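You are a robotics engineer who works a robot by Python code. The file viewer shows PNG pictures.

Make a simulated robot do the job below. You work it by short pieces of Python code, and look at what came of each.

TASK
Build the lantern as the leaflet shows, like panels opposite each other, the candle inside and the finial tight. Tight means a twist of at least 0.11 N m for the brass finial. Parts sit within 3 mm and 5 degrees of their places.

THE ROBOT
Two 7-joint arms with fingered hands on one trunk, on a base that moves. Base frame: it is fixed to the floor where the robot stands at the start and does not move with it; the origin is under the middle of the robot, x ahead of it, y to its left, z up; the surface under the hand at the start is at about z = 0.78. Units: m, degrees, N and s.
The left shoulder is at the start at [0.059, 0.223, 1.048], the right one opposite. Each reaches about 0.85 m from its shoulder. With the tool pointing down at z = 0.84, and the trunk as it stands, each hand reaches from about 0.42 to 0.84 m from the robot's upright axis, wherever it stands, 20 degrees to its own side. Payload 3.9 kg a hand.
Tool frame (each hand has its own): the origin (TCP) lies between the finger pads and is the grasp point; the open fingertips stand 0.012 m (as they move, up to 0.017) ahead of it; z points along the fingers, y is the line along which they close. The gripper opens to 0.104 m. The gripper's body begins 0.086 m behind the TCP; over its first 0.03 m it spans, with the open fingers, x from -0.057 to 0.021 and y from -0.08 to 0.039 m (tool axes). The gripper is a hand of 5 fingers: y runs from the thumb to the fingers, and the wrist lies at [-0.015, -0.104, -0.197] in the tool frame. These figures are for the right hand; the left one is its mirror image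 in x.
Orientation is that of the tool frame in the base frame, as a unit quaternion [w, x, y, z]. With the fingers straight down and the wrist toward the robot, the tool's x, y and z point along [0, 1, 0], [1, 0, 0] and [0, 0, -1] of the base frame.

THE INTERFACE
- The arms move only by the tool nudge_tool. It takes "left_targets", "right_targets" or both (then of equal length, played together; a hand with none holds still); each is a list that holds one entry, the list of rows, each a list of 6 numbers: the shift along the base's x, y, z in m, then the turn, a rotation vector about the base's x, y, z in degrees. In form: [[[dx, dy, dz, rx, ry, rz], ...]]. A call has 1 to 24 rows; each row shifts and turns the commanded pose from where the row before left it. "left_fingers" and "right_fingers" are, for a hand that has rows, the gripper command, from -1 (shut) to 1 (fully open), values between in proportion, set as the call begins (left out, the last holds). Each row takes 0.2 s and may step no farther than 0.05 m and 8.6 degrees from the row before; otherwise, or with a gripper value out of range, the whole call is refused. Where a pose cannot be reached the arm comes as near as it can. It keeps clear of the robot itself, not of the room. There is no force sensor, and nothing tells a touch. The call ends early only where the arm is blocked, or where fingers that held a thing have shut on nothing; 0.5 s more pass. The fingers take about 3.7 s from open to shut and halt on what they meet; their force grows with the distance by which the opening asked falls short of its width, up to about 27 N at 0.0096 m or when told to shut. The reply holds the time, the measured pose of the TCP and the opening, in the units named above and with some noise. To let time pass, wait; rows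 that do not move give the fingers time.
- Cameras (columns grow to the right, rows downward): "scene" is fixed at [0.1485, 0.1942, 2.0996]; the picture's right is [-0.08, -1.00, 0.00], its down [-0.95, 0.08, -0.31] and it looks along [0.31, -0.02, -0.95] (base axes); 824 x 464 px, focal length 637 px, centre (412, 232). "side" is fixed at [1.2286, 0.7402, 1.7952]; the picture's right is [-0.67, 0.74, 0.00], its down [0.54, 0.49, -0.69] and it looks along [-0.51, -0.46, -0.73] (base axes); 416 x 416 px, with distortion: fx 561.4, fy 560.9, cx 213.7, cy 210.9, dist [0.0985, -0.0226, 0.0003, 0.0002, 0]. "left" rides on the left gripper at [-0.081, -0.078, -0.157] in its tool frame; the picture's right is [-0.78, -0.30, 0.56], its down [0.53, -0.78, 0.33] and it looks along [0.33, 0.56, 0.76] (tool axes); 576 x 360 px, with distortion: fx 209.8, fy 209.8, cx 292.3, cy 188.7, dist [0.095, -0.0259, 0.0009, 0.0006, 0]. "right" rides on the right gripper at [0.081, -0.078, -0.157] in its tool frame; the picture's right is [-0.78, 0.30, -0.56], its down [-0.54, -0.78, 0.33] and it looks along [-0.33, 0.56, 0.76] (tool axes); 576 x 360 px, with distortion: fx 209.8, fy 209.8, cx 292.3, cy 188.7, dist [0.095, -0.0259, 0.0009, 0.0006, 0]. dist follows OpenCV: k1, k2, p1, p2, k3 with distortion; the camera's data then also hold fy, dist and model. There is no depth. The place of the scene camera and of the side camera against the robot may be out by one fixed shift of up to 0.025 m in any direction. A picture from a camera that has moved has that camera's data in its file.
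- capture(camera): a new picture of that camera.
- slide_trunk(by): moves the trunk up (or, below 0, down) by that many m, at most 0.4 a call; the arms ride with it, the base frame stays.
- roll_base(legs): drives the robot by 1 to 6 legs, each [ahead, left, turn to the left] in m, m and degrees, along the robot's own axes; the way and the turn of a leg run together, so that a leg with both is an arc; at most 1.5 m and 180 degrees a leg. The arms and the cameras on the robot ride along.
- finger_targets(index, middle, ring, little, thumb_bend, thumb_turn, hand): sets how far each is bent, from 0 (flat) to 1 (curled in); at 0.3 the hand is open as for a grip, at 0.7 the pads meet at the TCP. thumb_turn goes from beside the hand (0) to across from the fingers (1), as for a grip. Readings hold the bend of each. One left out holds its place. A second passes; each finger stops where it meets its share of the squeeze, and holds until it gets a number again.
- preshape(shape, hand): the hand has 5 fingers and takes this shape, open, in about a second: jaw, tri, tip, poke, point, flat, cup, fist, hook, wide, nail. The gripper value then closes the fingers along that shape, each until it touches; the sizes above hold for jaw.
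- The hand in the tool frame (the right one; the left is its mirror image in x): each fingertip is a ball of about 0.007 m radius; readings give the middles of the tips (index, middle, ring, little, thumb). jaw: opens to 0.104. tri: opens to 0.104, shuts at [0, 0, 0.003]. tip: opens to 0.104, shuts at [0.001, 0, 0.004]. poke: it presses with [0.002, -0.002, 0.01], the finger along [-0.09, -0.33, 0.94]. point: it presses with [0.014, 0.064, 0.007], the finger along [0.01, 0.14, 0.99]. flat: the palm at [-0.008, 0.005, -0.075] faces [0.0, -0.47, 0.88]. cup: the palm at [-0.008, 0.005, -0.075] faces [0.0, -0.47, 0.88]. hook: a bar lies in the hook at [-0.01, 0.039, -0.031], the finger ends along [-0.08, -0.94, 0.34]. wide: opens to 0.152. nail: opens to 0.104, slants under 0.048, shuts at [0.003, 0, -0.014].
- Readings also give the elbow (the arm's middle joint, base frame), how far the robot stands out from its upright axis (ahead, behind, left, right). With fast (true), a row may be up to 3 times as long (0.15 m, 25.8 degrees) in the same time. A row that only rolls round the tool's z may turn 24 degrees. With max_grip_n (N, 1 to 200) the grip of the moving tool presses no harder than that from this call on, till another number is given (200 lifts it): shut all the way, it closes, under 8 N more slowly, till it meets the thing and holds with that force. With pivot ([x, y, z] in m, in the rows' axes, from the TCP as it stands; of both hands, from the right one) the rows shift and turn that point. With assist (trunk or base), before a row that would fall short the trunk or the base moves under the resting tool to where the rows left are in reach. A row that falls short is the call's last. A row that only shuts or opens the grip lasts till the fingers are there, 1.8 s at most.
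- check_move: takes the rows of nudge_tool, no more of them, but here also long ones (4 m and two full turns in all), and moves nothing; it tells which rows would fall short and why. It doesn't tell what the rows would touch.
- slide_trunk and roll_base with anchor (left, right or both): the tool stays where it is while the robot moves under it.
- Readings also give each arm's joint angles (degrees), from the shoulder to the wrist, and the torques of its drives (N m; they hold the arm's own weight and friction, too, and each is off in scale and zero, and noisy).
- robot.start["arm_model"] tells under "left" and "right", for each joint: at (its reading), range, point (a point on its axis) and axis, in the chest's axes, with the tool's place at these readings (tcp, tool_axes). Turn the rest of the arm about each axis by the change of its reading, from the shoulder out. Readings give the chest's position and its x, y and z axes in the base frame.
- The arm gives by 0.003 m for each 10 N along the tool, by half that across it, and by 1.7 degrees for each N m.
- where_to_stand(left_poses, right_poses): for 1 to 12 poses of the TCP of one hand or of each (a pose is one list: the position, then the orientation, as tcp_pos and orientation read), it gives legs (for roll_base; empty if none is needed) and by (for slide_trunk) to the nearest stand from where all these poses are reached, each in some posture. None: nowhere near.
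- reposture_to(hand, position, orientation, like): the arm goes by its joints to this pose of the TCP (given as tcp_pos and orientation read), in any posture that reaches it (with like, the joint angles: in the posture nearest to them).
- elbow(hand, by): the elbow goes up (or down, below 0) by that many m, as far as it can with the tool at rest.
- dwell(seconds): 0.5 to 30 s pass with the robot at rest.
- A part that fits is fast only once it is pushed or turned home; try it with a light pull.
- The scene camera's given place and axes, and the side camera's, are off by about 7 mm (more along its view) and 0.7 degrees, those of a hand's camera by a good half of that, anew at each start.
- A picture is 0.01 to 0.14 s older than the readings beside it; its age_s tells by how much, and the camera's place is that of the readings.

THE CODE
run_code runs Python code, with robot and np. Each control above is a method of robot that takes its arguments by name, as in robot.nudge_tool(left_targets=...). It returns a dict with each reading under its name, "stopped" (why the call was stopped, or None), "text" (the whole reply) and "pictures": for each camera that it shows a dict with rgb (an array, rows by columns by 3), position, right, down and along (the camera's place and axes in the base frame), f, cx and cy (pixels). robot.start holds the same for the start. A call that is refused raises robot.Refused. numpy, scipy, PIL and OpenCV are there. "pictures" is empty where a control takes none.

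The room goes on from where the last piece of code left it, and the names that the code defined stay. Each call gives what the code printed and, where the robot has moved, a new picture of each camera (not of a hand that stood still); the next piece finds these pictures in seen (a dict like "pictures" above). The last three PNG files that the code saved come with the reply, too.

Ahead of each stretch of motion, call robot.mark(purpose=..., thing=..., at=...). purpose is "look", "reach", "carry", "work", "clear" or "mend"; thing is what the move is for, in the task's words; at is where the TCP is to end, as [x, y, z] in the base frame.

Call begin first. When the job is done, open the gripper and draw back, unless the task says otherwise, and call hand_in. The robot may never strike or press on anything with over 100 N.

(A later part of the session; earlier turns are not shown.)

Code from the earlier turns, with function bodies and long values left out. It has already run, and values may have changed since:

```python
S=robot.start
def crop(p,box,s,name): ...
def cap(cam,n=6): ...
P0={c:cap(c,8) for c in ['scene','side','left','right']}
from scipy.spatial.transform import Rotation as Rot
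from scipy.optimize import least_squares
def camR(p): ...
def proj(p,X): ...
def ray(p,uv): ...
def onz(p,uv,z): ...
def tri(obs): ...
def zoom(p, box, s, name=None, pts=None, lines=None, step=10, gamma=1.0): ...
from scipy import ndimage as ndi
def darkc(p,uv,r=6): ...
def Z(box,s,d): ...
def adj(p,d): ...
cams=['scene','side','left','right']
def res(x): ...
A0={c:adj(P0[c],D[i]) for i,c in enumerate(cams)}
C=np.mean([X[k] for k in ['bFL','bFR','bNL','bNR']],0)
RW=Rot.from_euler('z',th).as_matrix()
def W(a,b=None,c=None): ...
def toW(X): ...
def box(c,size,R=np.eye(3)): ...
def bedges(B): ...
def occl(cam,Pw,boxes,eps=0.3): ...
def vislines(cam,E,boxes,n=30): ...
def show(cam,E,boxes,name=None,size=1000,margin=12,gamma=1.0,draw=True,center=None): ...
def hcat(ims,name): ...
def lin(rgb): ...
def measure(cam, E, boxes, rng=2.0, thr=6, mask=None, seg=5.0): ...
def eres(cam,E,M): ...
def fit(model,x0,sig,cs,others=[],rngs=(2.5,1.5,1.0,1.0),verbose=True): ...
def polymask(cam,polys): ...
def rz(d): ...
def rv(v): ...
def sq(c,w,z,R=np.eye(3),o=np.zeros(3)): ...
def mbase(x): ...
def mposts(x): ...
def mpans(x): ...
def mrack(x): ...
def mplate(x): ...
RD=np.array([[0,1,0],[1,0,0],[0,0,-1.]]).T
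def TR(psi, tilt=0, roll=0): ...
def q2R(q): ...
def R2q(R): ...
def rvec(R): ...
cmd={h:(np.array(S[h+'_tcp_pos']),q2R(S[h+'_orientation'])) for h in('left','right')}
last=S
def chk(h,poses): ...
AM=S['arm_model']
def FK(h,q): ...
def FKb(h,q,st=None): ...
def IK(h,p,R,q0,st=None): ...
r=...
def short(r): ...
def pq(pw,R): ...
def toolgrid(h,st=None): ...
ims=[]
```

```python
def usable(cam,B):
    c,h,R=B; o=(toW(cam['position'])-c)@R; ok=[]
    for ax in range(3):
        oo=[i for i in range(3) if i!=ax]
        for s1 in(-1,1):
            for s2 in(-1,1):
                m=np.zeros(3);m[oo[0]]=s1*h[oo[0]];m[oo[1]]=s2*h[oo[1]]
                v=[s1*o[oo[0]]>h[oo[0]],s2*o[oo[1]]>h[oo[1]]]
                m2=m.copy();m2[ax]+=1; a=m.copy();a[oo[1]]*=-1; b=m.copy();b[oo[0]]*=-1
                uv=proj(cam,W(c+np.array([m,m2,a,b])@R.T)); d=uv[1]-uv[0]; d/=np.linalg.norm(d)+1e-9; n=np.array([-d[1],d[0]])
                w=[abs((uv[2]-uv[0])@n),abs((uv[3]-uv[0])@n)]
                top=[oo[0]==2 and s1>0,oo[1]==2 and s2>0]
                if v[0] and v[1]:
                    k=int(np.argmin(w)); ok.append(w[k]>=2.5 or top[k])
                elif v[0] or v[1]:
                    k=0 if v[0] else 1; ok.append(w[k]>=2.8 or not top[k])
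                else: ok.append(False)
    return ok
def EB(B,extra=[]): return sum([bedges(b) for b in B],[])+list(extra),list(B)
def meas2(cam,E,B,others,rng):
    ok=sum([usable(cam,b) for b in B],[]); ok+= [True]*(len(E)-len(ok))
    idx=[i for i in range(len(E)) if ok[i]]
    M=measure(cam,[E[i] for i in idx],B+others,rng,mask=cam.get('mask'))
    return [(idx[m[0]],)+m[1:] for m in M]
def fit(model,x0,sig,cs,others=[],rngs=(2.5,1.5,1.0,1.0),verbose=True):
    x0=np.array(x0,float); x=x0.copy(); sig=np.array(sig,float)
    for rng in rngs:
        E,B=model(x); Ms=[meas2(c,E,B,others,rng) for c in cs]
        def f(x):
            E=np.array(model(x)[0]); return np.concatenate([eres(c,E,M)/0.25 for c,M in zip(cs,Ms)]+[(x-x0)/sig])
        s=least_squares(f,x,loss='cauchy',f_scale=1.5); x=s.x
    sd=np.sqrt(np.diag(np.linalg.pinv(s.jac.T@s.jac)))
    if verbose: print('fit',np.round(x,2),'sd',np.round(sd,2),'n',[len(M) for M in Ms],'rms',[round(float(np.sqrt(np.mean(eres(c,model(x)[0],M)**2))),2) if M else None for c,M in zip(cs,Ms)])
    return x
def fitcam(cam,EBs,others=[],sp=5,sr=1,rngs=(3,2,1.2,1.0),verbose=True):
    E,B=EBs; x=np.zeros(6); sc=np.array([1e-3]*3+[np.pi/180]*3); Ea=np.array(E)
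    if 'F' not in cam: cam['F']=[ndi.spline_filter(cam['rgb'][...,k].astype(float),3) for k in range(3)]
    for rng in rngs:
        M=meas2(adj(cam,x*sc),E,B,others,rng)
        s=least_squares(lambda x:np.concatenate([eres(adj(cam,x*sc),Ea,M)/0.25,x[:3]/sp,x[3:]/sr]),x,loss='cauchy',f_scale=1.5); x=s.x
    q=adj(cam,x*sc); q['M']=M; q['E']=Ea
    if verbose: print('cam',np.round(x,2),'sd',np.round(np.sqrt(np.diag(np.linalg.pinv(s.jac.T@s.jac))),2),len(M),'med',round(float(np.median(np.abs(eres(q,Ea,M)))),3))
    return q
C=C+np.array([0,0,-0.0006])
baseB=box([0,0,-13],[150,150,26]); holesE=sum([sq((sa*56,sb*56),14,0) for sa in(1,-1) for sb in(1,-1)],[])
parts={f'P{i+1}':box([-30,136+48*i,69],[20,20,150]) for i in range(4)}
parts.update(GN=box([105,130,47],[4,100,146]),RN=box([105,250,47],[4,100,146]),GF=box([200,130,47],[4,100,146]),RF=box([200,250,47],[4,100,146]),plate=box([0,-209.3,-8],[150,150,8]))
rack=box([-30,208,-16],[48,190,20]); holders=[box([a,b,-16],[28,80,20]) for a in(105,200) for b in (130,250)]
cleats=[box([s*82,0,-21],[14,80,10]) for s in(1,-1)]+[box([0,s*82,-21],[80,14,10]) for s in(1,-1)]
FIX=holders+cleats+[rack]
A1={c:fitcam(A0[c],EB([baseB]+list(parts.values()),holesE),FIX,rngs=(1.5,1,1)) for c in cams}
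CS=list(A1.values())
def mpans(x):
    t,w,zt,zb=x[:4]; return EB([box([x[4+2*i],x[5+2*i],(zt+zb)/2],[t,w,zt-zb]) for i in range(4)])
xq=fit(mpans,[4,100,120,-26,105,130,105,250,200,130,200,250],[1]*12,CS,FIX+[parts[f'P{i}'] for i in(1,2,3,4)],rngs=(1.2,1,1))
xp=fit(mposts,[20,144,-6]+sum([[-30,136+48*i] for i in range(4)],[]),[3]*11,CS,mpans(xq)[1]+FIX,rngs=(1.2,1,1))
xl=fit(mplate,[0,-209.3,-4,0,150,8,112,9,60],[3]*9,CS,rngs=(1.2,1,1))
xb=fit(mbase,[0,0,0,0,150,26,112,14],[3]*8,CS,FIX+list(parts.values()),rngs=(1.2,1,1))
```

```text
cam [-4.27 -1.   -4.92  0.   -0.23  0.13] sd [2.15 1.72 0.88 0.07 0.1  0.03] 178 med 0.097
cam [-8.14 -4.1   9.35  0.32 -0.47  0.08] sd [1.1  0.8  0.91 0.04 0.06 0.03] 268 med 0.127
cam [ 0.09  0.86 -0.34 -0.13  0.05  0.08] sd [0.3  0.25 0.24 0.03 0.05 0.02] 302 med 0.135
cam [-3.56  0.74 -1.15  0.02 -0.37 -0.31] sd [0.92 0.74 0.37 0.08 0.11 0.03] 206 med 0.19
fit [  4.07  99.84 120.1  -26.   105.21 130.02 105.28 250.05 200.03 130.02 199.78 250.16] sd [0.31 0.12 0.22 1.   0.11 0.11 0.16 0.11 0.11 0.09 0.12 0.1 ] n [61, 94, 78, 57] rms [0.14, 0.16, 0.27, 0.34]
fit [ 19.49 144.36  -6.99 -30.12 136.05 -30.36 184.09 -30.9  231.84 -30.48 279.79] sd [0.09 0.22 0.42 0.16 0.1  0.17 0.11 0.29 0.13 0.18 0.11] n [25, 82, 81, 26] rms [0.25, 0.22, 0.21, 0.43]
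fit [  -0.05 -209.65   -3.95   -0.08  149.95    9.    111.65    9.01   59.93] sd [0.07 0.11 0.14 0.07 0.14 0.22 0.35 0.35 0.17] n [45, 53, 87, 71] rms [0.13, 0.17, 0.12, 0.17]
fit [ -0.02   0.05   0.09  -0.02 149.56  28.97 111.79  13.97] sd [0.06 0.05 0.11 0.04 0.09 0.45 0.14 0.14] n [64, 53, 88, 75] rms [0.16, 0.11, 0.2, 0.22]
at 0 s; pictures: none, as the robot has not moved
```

```python
from scipy.spatial.transform import Slerp
LOG=[]
def upd(r):
    global last
    last={**last,**{k:v for k,v in r.items() if k not in('pictures',)}}
    LOG.append({k:v for k,v in r.items() if k not in('pictures','text')})
    if r.get('stopped'): print('STOPPED:',r['stopped'])
    return r
def plan(h,wps,step=0.03,astep=6.0,blend=0.025,start=None,n=None):
    p0,R0=start or cmd[h]; P=[p0]+[w[0] for w in wps]; Rs=[R0]+[w[1] for w in wps]
    d=[max(np.linalg.norm(P[i+1]-P[i])/step,np.linalg.norm(rvec(Rs[i+1]@Rs[i].T))/astep,1e-6) for i in range(len(wps))]
    s=np.concatenate([[0],np.cumsum(d)]); sl=Slerp(s,Rot.from_matrix(np.array(Rs))); P=np.array(P)
    def pos(t):
        for i in range(1,len(P)-1):
            b=min(blend/step,d[i-1]/2,d[i]/2)
            if abs(t-s[i])<b:
                u=(t-s[i]+b)/(2*b); A=P[i]+(P[i-1]-P[i])*b/d[i-1]; B=P[i]+(P[i+1]-P[i])*b/d[i]
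                return (1-u)**2*A+2*u*(1-u)*P[i]+u*u*B
        return np.array([np.interp(t,s,P[:,k]) for k in range(3)])
    n=n or (int(np.ceil(s[-1]+1.2)) if s[-1]>1 else 1)
    w=np.minimum(1,np.minimum(np.arange(n)+1,n-np.arange(n))*0.45); T=np.cumsum(w)/w.sum()*s[-1]; T[-1]=s[-1]
    rows=[];p,R=p0,R0
    for t in T:
        q=pos(t);Q=sl(min(t,s[-1])).as_matrix(); rows.append([*map(float,q-p),*map(float,rvec(Q@R.T))]); p,R=q,Q
    return rows,(p,R)
def gv(mm): return float(np.clip(mm/52-1,-1,1))
def state(h):
    p=np.array(last[h+'_tcp_pos']);R=q2R(last[h+'_orientation'])
    print(h,'t',last['time_s'],'W',np.round(toW(p),1),'err',np.round(toW(p)-toW(cmd[h][0]),1),np.round(RW.T@rvec(R@cmd[h][1].T),2),'gap',last[h+'_finger_gap'],'\n  q',last[h+'_joint angles'],'tau',last[h+'_joint torques'])
def go(h,wps,grip=None,force=None,step=0.03,astep=6.0,blend=0.025,check=True,quiet=False,hold=0):
    wps=[(W(a),R) for a,R in wps]
    rows,end=plan(h,wps,step,astep,blend); rows+= [[0.]*6]*hold
    if check:
        t=(robot.check_move(**{h+'_targets':[rows]}) if len(rows)<=24 else chk(h,wps))['text']
        if not t.startswith('every'): raise RuntimeError(t)
    for i in range(0,len(rows),24):
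        kw={h+'_targets':[rows[i:i+24]]}
        if grip is not None and i==0: kw[h+'_fingers']=grip
        if force is not None: kw['max_grip_n']=force
        r=upd(robot.nudge_tool(**kw))
        if r['stopped']:
            print(r['text']); cmd[h]=(np.array(r[h+'_tcp_pos']),q2R(r[h+'_orientation'])); raise RuntimeError('stopped')
    cmd[h]=end
    if not quiet: state(h)
    return r
def mark(p,t,pw): robot.mark(purpose=p,thing=t,at=[float(v) for v in W(pw)])
mark('reach','post',(-30,277.5,115))
r=upd(robot.preshape(shape='tri',hand='left')); print(r['left_fingertips'],r['left_bend'])
r=go('left',[((-30,277.5,190),TR(0))],grip=gv(50),step=0.02,astep=5)
print(r['text'])
```

```text
[[-0.0078, 0.0579, 0.0034], [0.0092, 0.0592, 0.0039], [0.025, -0.0079, -0.0502], [0.0359, -0.0086, -0.0546], [0.0, -0.0595, 0.0017]] [0.31, 0.3, 0.92, 0.92, 0.3, 0.97]
left t 3.5 W [-32.  276.9 192.2] err [-2.  -0.6  2.2] [-0.22  0.13 -0.11] gap 0.0492 
  q [88.7, 73.5, -42.8, 121.6, 70.4, -107.8, 59.6] tau [8.55, 1.7, 5.05, -0.83, -0.52, 0.34, 0.02]
time_s: 3.5
left_tcp_pos: [0.4388, 0.3766, 1.0111]
left_orientation: [0.001, 0.543, 0.84, -0.002]
left_finger_gap: 0.0492
left_shape: tri
left_bend: [0.51, 0.51, 0.95, 0.96, 0.51, 1.0]
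left_fingertips: [[-0.0093, 0.0323, 0.0039], [0.0087, 0.0322, 0.0042], [0.0249, -0.0072, -0.0547], [0.0376, -0.0082, -0.0616], [0.0001, -0.0326, 0.003]]
left_joint angles: [88.7, 73.5, -42.8, 121.6, 70.4, -107.8, 59.6]
left_joint torques: [8.55, 1.7, 5.05, -0.83, -0.52, 0.34, 0.02]
left_elbow: [0.1631, 0.5326, 1.0421]
right_tcp_pos: [0.5709, -0.055, 1.1188]
right_orientation: [-0.001, 0.707, 0.707, -0.002]
right_finger_gap: 0.1037
right_shape: jaw
right_bend: [0.3, 0.3, 0.3, 0.3, 0.3, 0.97]
right_fingertips: [[0.0059, 0.0577, 0.0025], [-0.0118, 0.0595, 0.0039], [-0.028, 0.0592, 0.0002], [-0.0427, 0.0566, -0.019], [-0.0003, -0.059, 0.0018]]
right_joint angles: [118.4, 17.8, -66.4, 79.7, -110.8, 103.5, -124.2]
right_joint torques: [17.27, 0.0, 4.55, -1.64, -0.48, -0.49, -0.05]
right_elbow: [0.3538, -0.3039, 1.1564]
left joints allow a turn about the tool's z of: [170.0, -120.0]
trunk travel left (down, up): [-0.173, 0.219]
robot x, y, heading: [-0.001, -0.002, 0.2]
stands out: [0.646, 0.424, 0.61, 0.381]
chest position: [0.022, 0.0016, 1.054]
chest axes: [[0.9853, -0.0002, -0.1708], [0.0, 1.0, -0.0015], [0.1708, 0.0015, 0.9853]]
at 3 s; pictures: scene, left, side
```

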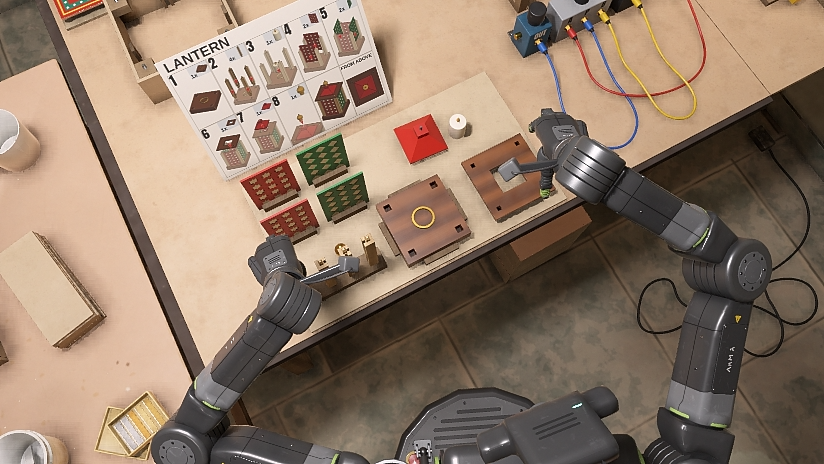

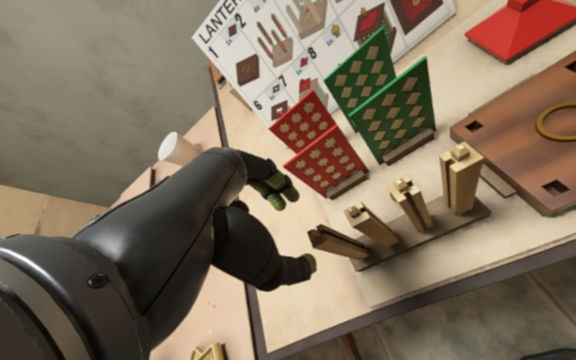

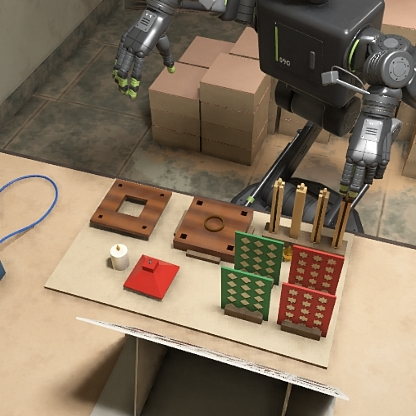

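```python
def T4(R,p): T=np.eye(4);T[:3,:3]=R;T[:3,3]=p;return T
def camT(p): return T4(camR(p),p['position'])
def setT(p,T):
    q=dict(p);q['position']=T[:3,3].copy();q['right'],q['down'],q['along']=T[:3,:3].T.copy();return q
inv=np.linalg.inv
HE={h:inv(camT(P0[h]))@camT(A1[h]) for h in('left','right')}   # true cam in reported cam
def handmask(p,thr=95):
    g=p['rgb'].astype(float); mx=g.max(2); mn=g.min(2)
    return None
LM=[[(0,230),(100,226),(160,180),(212,143),(245,146),(275,157),(302,190),(302,204),(282,214),(262,205),(285,250),(315,250),(321,270),(300,288),(262,296),(215,270),(180,340),(150,360),(0,360)]]
def look(c,n=4):
    p=cap(c,n); p['rep']=camT(p); p['st']=dict(last)
    q=setT(p,p['rep']@HE[c] if c in HE else camT(A1[c])); return q
L1=look('left'); L1['mask']=polymask(L1,LM)
def static(ex=()): return EB([baseB]+[v for k,v in parts.items() if k not in ex],holesE)
L1f=fitcam(L1,static(),FIX)
for p,st in((P0['left'],S),(setT(L1,L1['rep']),last)):
    T=inv(T4(q2R(st['left_orientation']),st['left_tcp_pos']))@camT(p); print(T)
E,B=static(); show(L1f,E,B+FIX,'a.png',1500)
p,R=toolgrid('left'); tips=p+np.array(last['left_fingertips'])@R.T
zoom(L1f,(240,160,400,300),8,'b.png',pts=proj(L1f,np.vstack([tips,p])),gamma=0.7)
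Sd=look('side'); zoom(Sd,(300,110,416,260),8,'c.png',pts=proj(Sd,np.vstack([tips,p])))
```

```text
cam [ 1.15 -1.01  0.97  0.05 -0.02 -0.05] sd [0.14 0.18 0.14 0.03 0.03 0.02] 326 med 0.187
[[-0.7761  0.5346  0.3344 -0.0832]
 [-0.2964 -0.7774  0.5548 -0.0785]
 [ 0.5566  0.3315  0.7618 -0.1577]
 [ 0.      0.      0.      1.    ]]
[[-0.7753  0.5357  0.3346 -0.0811]
 [-0.2963 -0.7764  0.5562 -0.0796]
 [ 0.5578  0.3321  0.7607 -0.1563]
 [ 0.      0.      0.      1.    ]]
at 3 s; pictures: a.png, b.png, c.png
```

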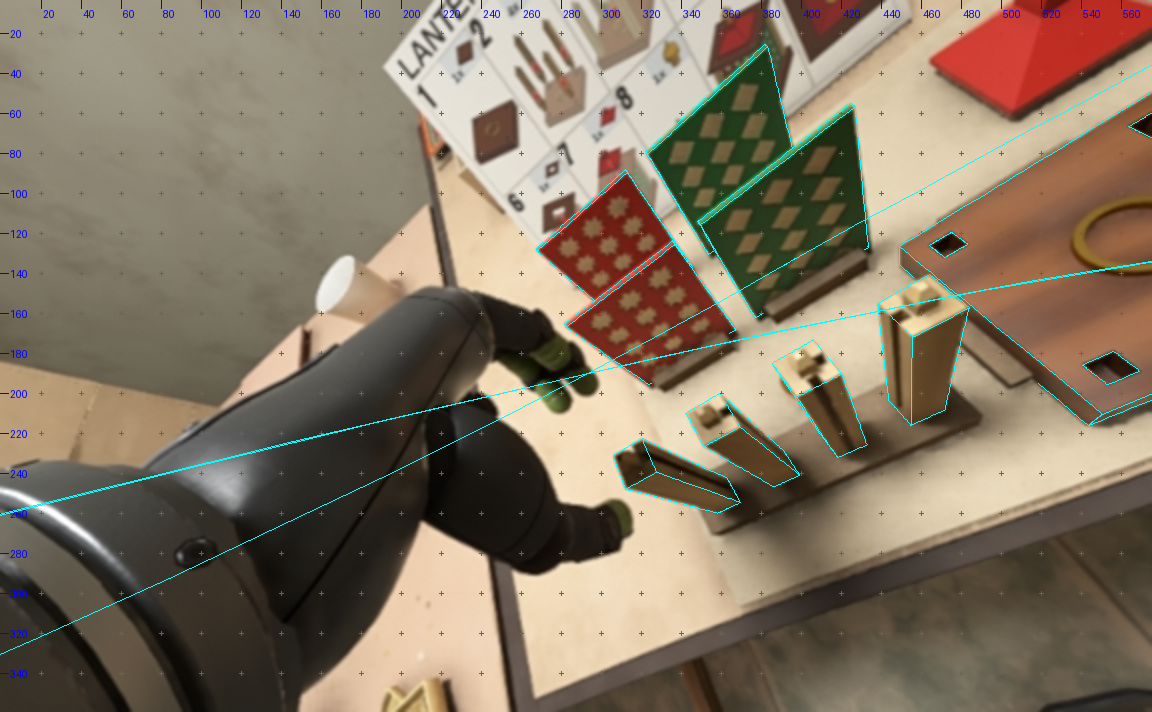

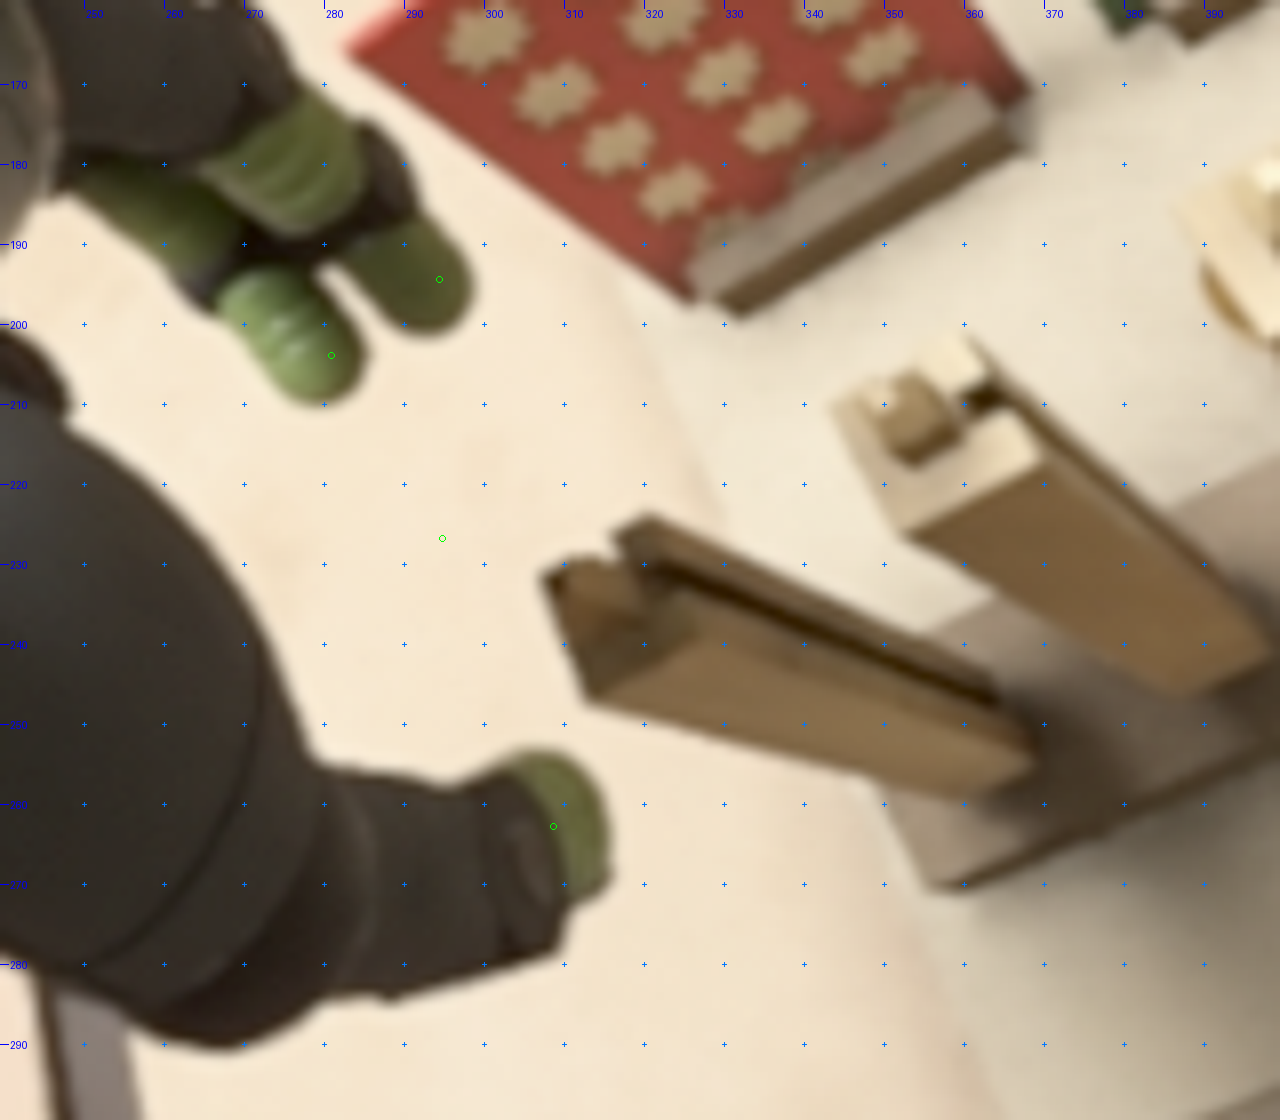

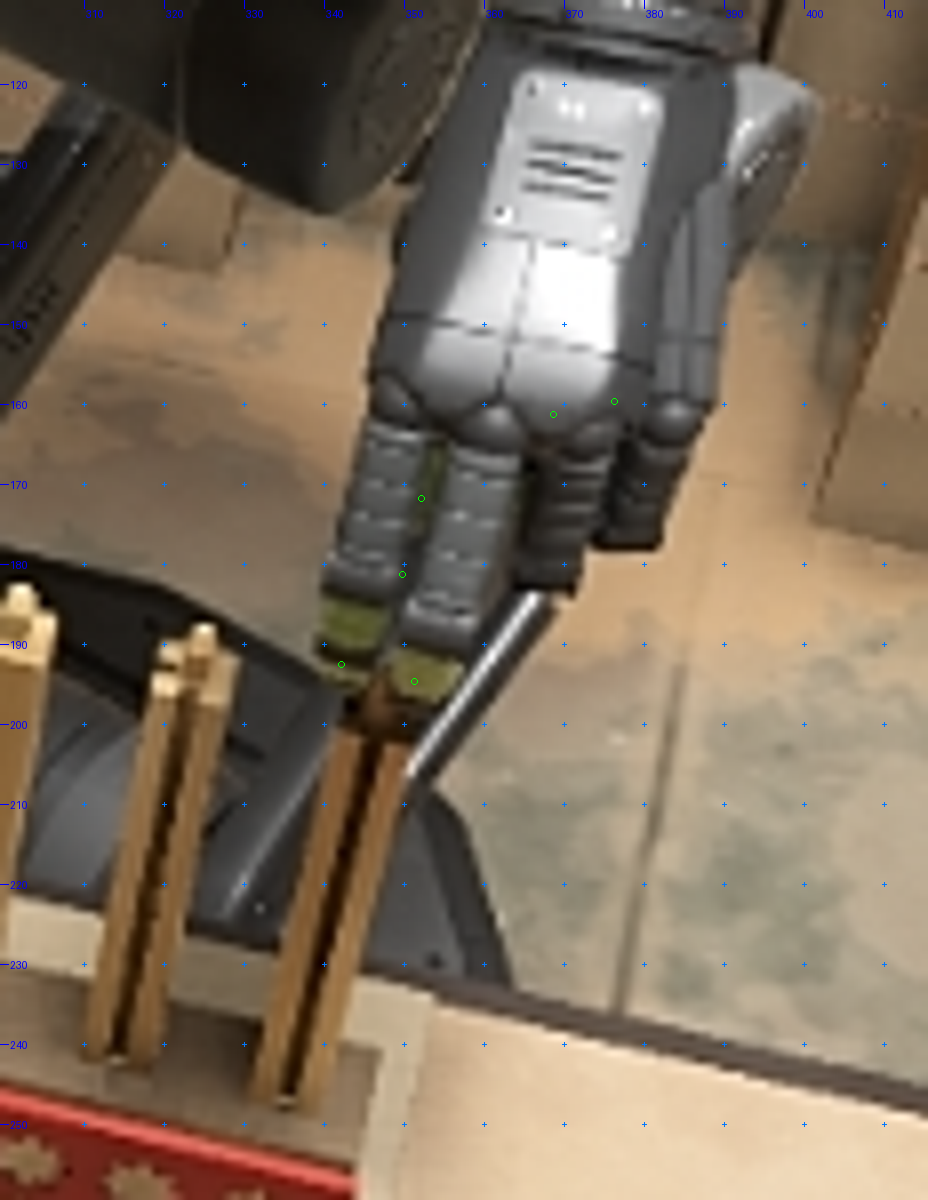

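```python
_proj=proj
def proj(p,X):
    X=np.atleast_2d(np.array(X,float)); Y=(X-p['position'])@camR(p)
    z=np.maximum(Y[:,2],1e-3); x=Y[:,0]/z; y=Y[:,1]/z
    d=p.get('dist',np.zeros(5)); r2=np.minimum(x*x+y*y,3.2)
    k=1+d[0]*r2+d[1]*r2*r2
    xd=x*k+2*d[2]*x*y+d[3]*(r2+2*x*x); yd=y*k+d[2]*(r2+2*y*y)+2*d[3]*x*y
    return np.stack([p['f']*xd+p['cx'],p.get('fy',p['f'])*yd+p['cy']],1)
p,R=toolgrid('left')
CT={'left':inv(T4(R,p+RW@np.array([0,0.0018,0])))@camT(L1f)}
print(CT)
def truetool(h,cam):
    T=camT(cam)@inv(CT[h]); return T[:3,3],T[:3,:3]
def sync(h,cam,doit=True):
    p,R=truetool(h,cam); pr,Rr=toolgrid(h)
    print('true',np.round(toW(p),1),'true-cmd',np.round(toW(p)-toW(cmd[h][0]),1),np.round(RW.T@rvec(R@cmd[h][1].T),2),'true-read',np.round(toW(p)-toW(pr),1),np.round(RW.T@rvec(R@Rr.T),2))
    if doit: cmd[h]=(p,R)
OFF={'left':RW@np.array([0,0.0018,0]),'right':np.zeros(3)}
p,R=toolgrid('right'); CT['right']=inv(T4(R,p))@camT(A1['right'])
def look(c,n=4):
    p=cap(c,n); p['rep']=camT(p); p['st']=dict(last)
    if c in CT:
        t,R=toolgrid(c); q=setT(p,T4(R,t+OFF[c])@CT[c])
        if c=='left': q['mask']=polymask(q,LM)
    else: q=setT(p,camT(A1[c]))
    return q
sync('left',L1f)
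r=go('left',[((-30.2,280,118),TR(0))],step=0.02)
L2=fitcam(look('left'),static(),FIX); sync('left',L2,False)
E,B=static(); show(L2,E,B+FIX,'a.png',1500)
```

```text
{'left': array([[-0.7732,  0.537 ,  0.3373, -0.0826],
       [-0.2943, -0.775 ,  0.5593, -0.079 ],
       [ 0.5617,  0.3332,  0.7572, -0.1566],
       [ 0.    ,  0.    ,  0.    ,  1.    ]])}
true [-32.  278.7 192.2] true-cmd [-2.   1.2  2.2] [-0.22  0.13 -0.11] true-read [0.  1.8 0. ] [-0. -0. -0.]
left t 4.9 W [-29.6 276.8 118. ] err [ 0.6 -3.2 -0. ] [ 0.32 -0.07  0.24] gap 0.0492 
  q [77.1, 79.4, -46.6, 127.3, 64.4, -95.5, 64.6] tau [7.9, 4.64, 5.56, -0.39, -0.58, 0.36, 0.01]
cam [-0.15 -0.62  0.25 -0.09  0.05  0.04] sd [0.06 0.08 0.08 0.02 0.02 0.02] 367 med 0.159
true [-30.3 278.  118. ] true-cmd [-0.1 -2.   0. ] [0.26 0.01 0.28] true-read [-0.7  1.2  0.1] [-0.06  0.08  0.04]
at 5 s; pictures: scene, left, side, a.png
```

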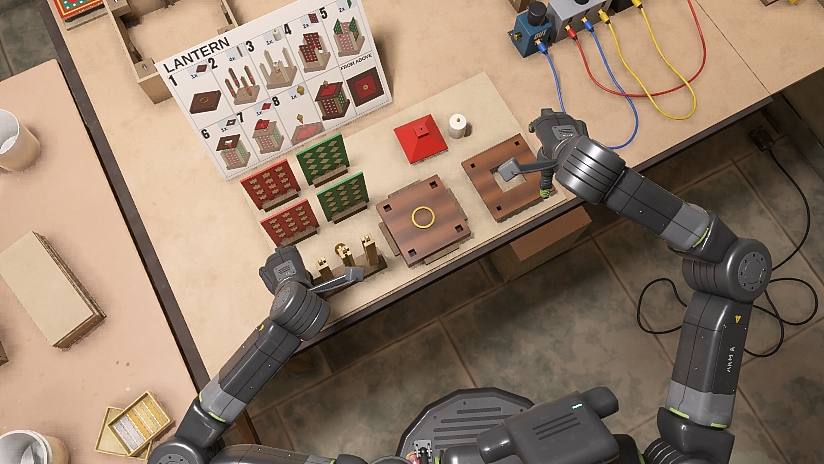

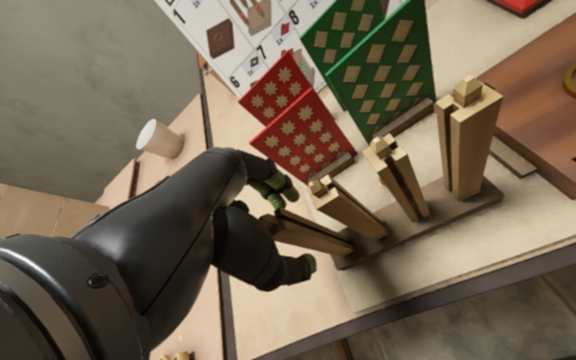

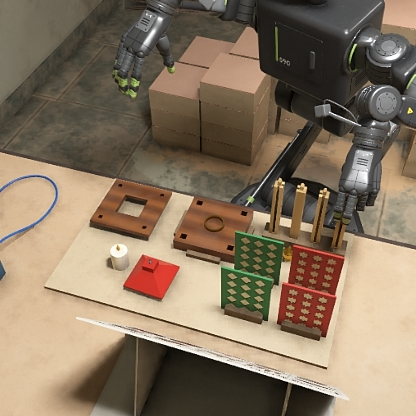

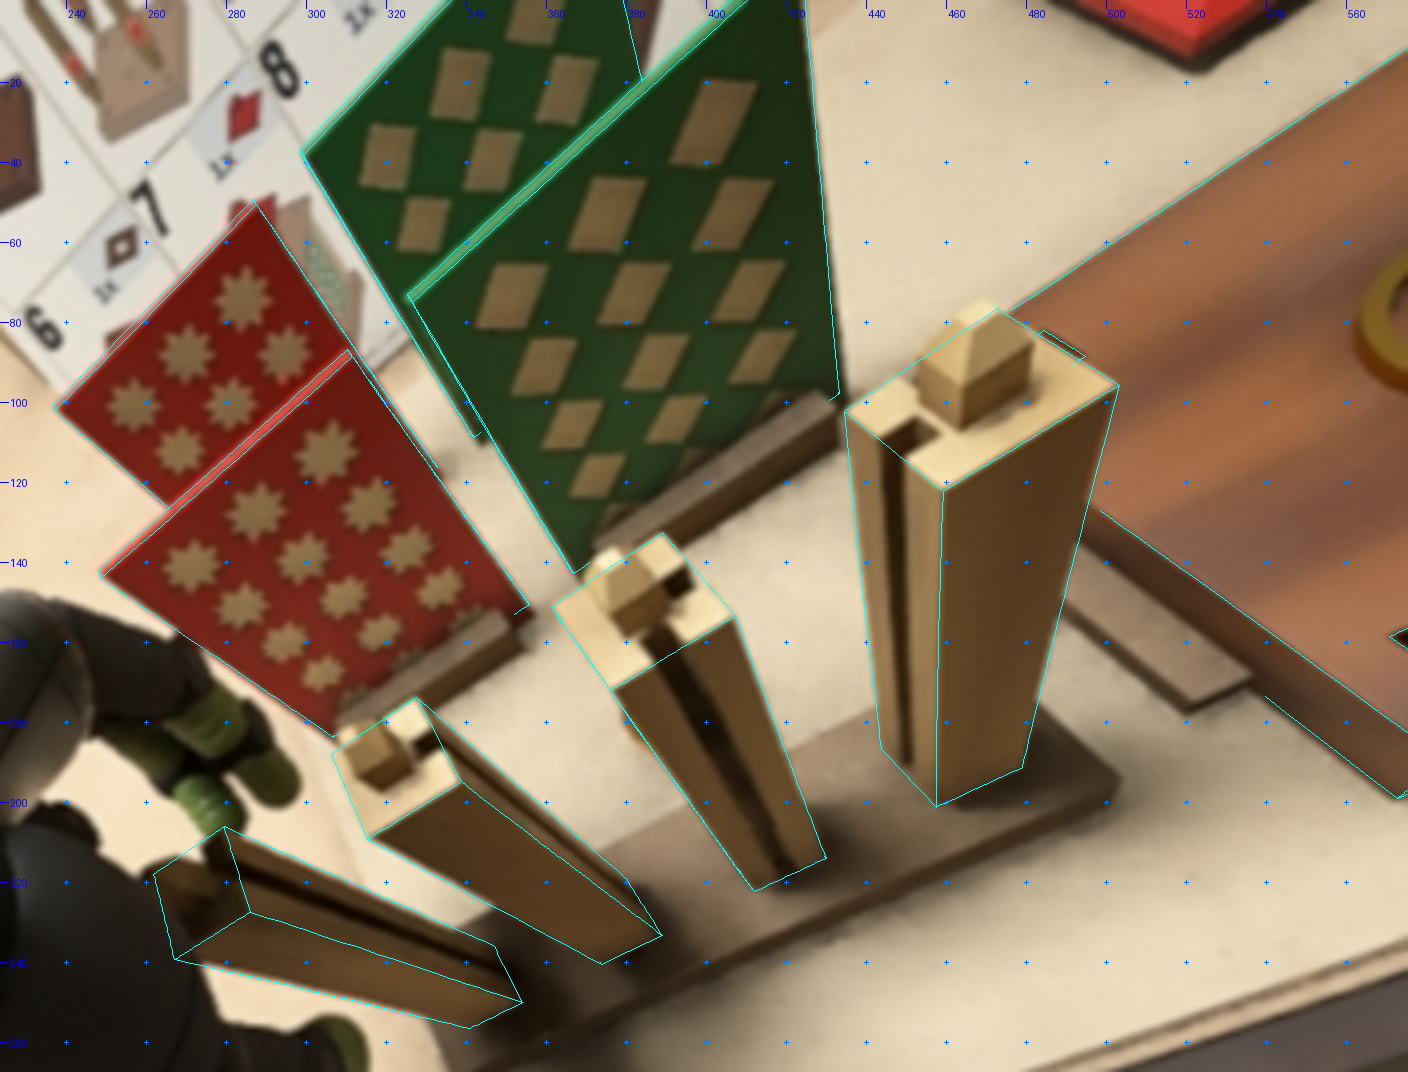

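```python
sync('left',L2)
r=go('left',[((-30.2,279.9,118),TR(0))],grip=-1,force=16,hold=6)
print(r['left_fingertips'],r['left_bend'])
LM=[[(0,230),(100,226),(160,180),(212,143),(245,146),(275,160),(303,195),(303,217),(275,222),(268,225),(282,240),(300,234),(312,238),(316,258),(296,280),(262,290),(215,270),(180,340),(150,360),(0,360)]]
L3=fitcam(look('left'),static(['P4']),FIX+[parts['P4']]); sync('left',L3,False)
def mbox(B0,extra=None):
    c,h,R=B0
    def m(x):
        B=(c+x[:3],h,rv(x[3:6])@R); ex=[] if extra is None else [(B[0]+B[2]@p,B[0]+B[2]@q) for p,q in extra]
        return EB([B],ex)
    return m
def oth(ex): return FIX+[baseB]+[v for k,v in parts.items() if k not in ex]
Sd=look('side')
m=mbox(parts['P4']); x=fit(m,np.zeros(6),[2,2,.5,2,2,3],[L3,Sd],oth(['P4']))
hcat([show(c,*m(x),size=800,margin=25,gamma=0.7) for c in(L3,Sd)],'a.png')
```

```text
true [-30.3 278.  118. ] true-cmd [-0.1 -2.   0. ] [0.26 0.01 0.28] true-read [-0.7  1.2  0.1] [-0.06  0.08  0.04]
left t 6.9 W [-30.3 278.1 117. ] err [-0.1 -1.8 -1. ] [ 0.25  0.03 -0.27] gap 0.0151 
  q [76.8, 80.2, -46.5, 127.3, 64.8, -94.5, 63.9] tau [7.49, 4.74, 5.74, -0.19, -0.63, 0.34, 0.03]
[[-0.0072, 0.0144, 0.0043], [0.0093, 0.0142, 0.0044], [0.0251, -0.0072, -0.0586], [0.0355, -0.0082, -0.0639], [-0.0004, -0.0155, 0.0032]] [0.64, 0.65, 0.97, 0.98, 0.64, 1.0]
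cam [-0.22  0.67  1.09 -0.08  0.04  0.06] sd [0.07 0.09 0.1  0.02 0.02 0.02] 337 med 0.159
true [-30.5 280.5 117.9] true-cmd [-0.3  0.6 -0.1] [ 0.2   0.1  -0.21] true-read [-0.2  2.4  0.9] [-0.05  0.07  0.06]
fit [-1.05  0.21  1.82  0.5   0.24  3.91] sd [0.32 0.26 0.7  0.27 0.31 0.63] n [25, 18] rms [0.24, 0.21]
at 7 s; pictures: scene, left, side, a.png
```

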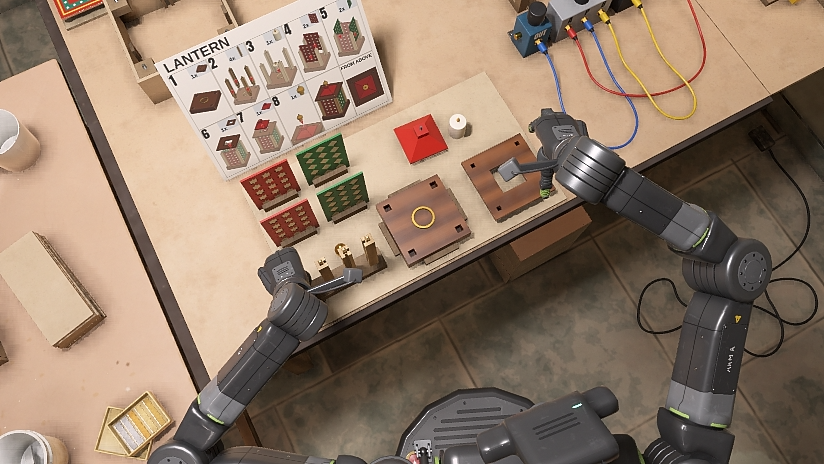

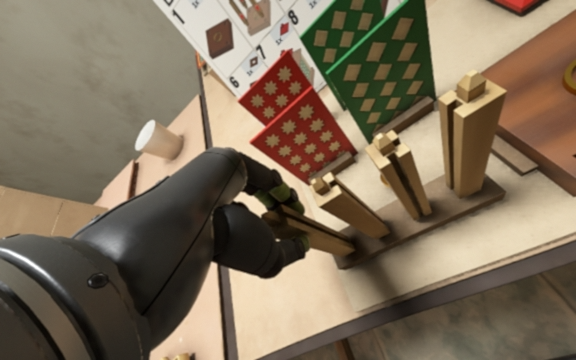

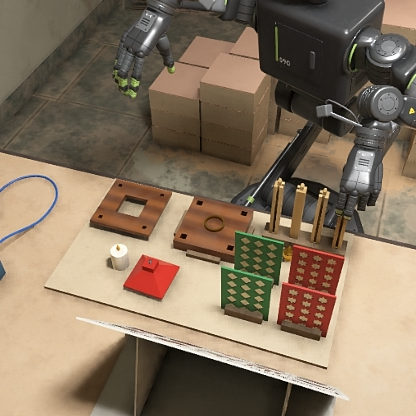

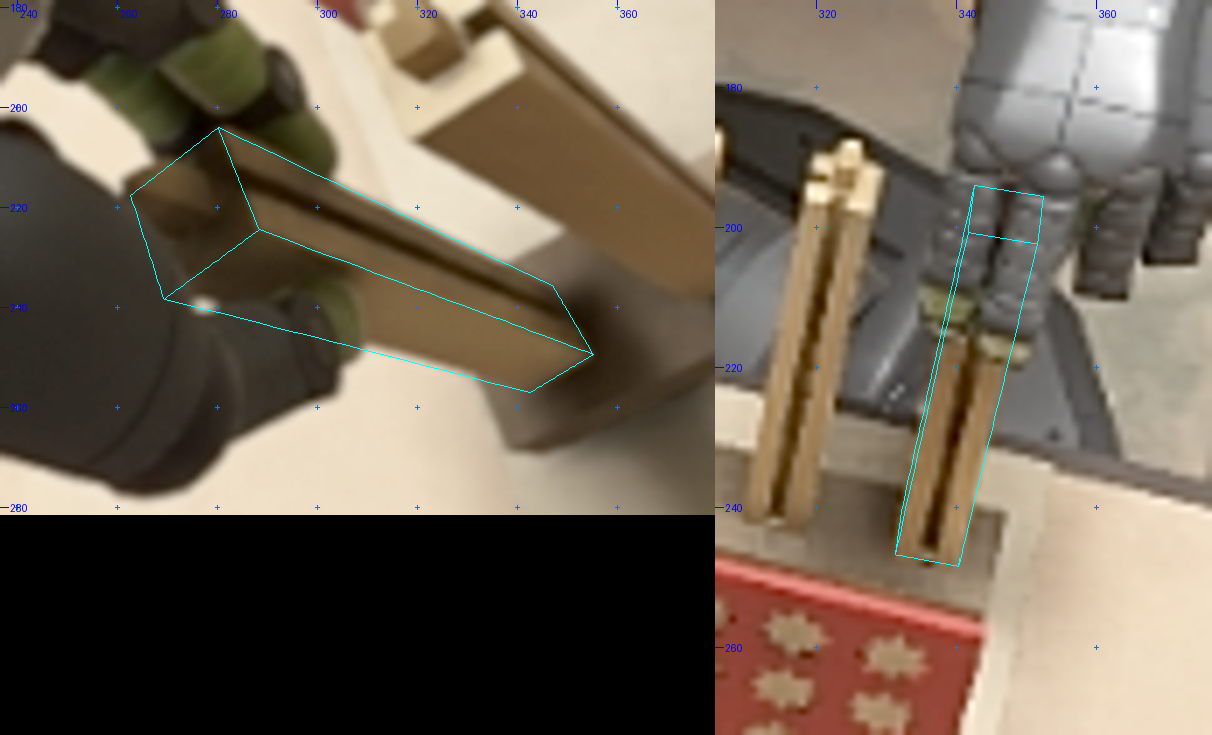

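```python
sync('left',L3)
def toolW(h): return toW(cmd[h][0]),RW.T@cmd[h][1]
def inhand(h,B,pose=None):
    p,R=pose or cmd[h]; p,R=toW(p),RW.T@R; return (R.T@(B[0]-p),B[1],R.T@B[2])
def held(h,G,pose=None):
    p,R=pose or cmd[h]; p,R=toW(p),RW.T@R; return (p+R@G[0],G[1],R@G[2])
G=inhand('left',parts.pop('P4'))
mark('carry','post',(-56,56,124))
R0=cmd['left'][1]
r=go('left',[((-30.5,280.5,150),R0),((-30.5,280.5,180),TR(0)),((-75,262,192),TR(0)),((-75,110,192),TR(0)),((-56,56,188),TR(0)),((-56,56,156),TR(0))],step=0.025)
L4=fitcam(look('left'),static(),FIX+[held('left',G)]); sync('left',L4)
Sd=look('side');Sc=look('scene');Rt=fitcam(look('right'),static(),FIX+[held('left',G)])
m=mbox(held('left',G)); E,B=m(np.zeros(6))
hcat([show(c,E,B,size=800,margin=25,gamma=0.7) for c in(L4,Sd)],'a.png')
hcat([show(c,E,B,size=800,margin=25,gamma=0.7) for c in(Sc,Rt)],'b.png')
```

```text
true [-30.5 280.5 117.9] true-cmd [-0.3  0.6 -0.1] [ 0.2   0.1  -0.21] true-read [-0.2  2.4  0.9] [-0.05  0.07  0.06]
left t 10.5 W [-55.4  52.9 155.1] err [ 0.6 -3.1 -0.9] [-0.41  0.01 -0.11] gap 0.015 
  q [118.7, 40.1, -88.9, 113.7, 71.3, -100.0, 93.7] tau [12.95, -0.75, 5.92, -1.43, -0.8, 0.1, 0.05]
cam [-2.1  -1.15 -2.12  0.22 -0.56  0.09] sd [0.51 0.36 0.54 0.06 0.11 0.02] 211 med 0.125
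true [-56.2  54.6 153.8] true-cmd [-0.2 -1.4 -2.2] [-0.45 -0.59 -0.02] true-read [-0.9  1.7 -1.3] [-0.03 -0.6   0.09]
cam [ 0.42 -0.53 -0.54  0.03  0.04  0.08] sd [0.98 0.86 0.49 0.09 0.12 0.04] 154 med 0.141
at 11 s; pictures: scene, left, side, a.png, b.png
```

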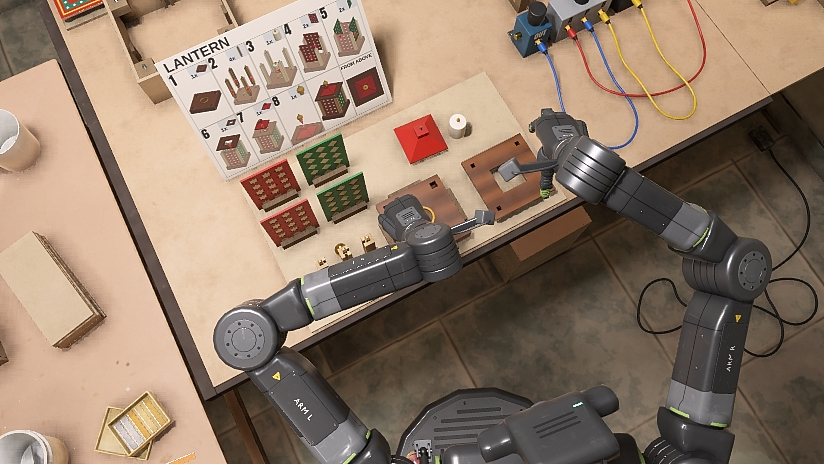

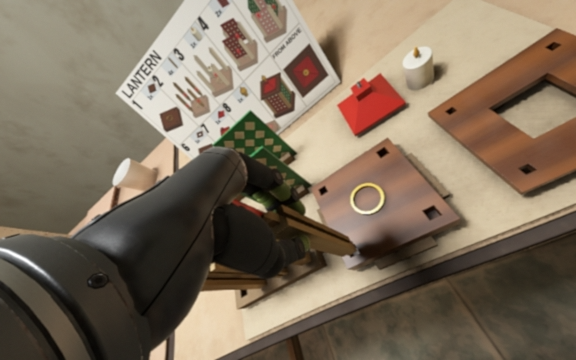

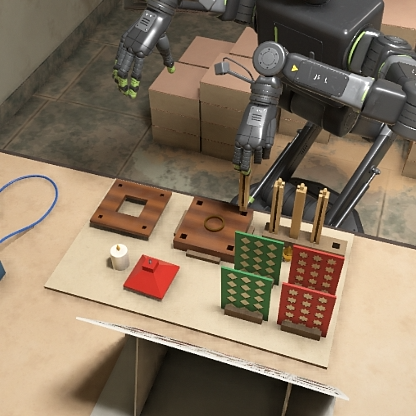

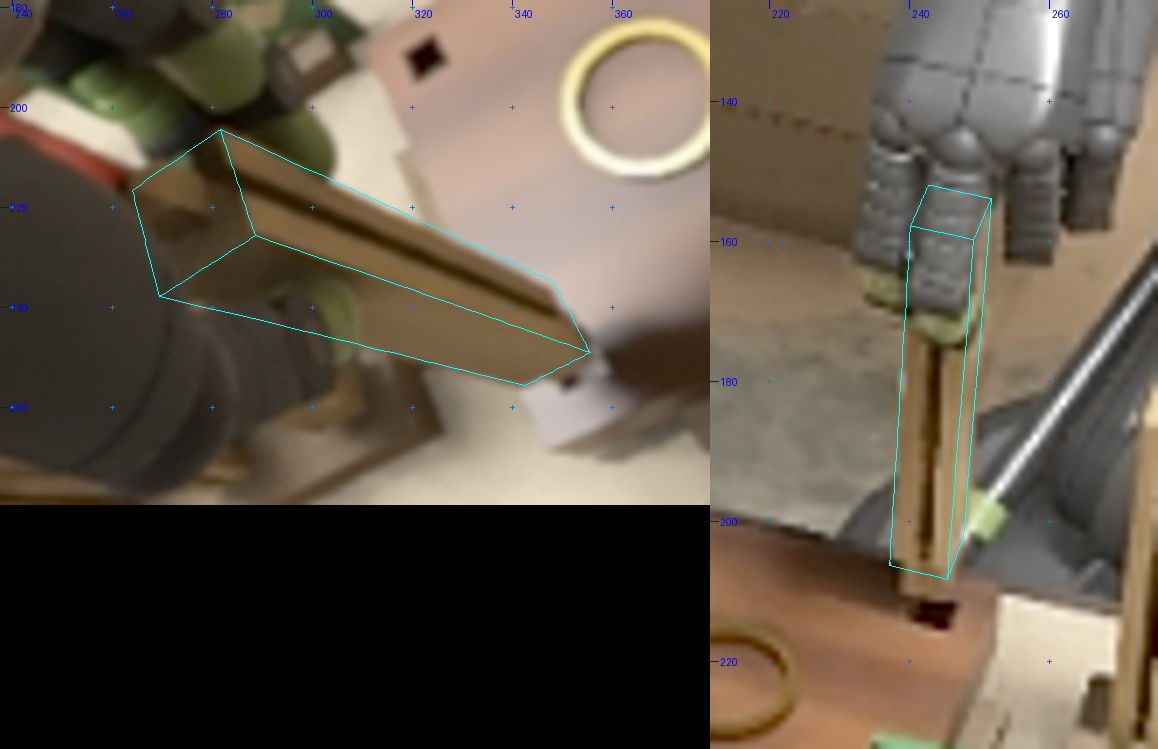

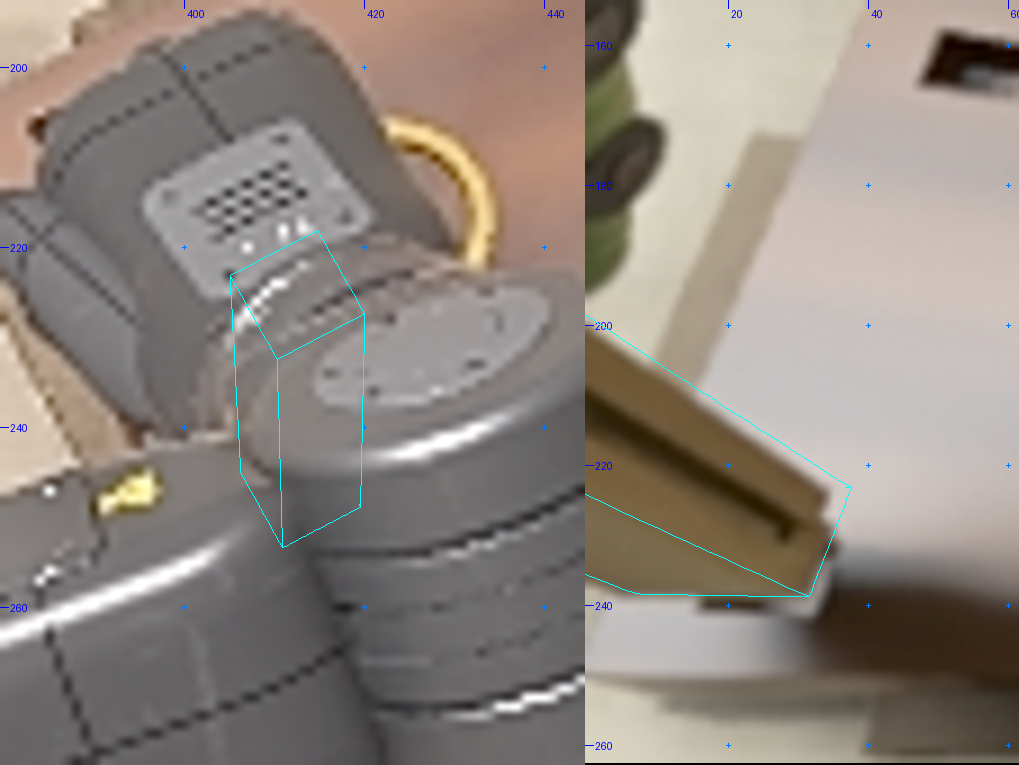

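```python
def withK(c,k):
    q=dict(c); q['f']=c['f']*(1+k[0]/100); q['fy']=c.get('fy',c['f'])*(1+k[0]/100); q['cx']=c['cx']+k[1]; q['cy']=c['cy']+k[2]
    q['dist']=c.get('dist',np.zeros(5))+np.array([k[3]/100,0,0,0,0]); return q
sc6=np.array([1e-3]*3+[np.pi/180]*3)
views=[A1['left'],L1f,L2,L3,L4]
def f(x):
    r=[eres(withK(adj(v,x[4+6*i:10+6*i]*sc6),x[:4]),v['E'],v['M'])/0.25 for i,v in enumerate(views)]
    return np.concatenate(r)
s=least_squares(f,np.zeros(4+6*len(views)),loss='cauchy',f_scale=1.5)
print(s.x[:4],np.sqrt(np.diag(inv(s.jac.T@s.jac)))[:4]); print(s.x[4:].reshape(-1,6)); print(np.median(abs(f(s.x*0))),np.median(abs(s.fun)))
E,B=static(); show(L4,E,B+FIX+[held('left',G)],'a.png',1600)
zoom(Sd,(228,165,262,222),16,'b.png'); zoom(Rt,(0,190,55,255),14,'c.png',gamma=0.7)
```

```text
[ 0.292  -0.8131  0.6239 -0.2441] [0.0813 0.2129 0.1583 0.0715]
[[-0.7183  0.1869  1.3418  0.1311  0.0351  0.1035]
 [-0.5198 -0.0989  0.8959  0.1136  0.0788  0.1057]
 [-0.4827 -0.0826  0.6902  0.1176  0.0664  0.0997]
 [-0.5012 -0.0445  0.7033  0.111   0.0649  0.0985]
 [-0.4749 -0.2092  0.6385  0.1276  0.0645  0.0956]]
0.6078439109492995 0.6322759437568803
at 11 s; pictures: a.png, b.png, c.png
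```

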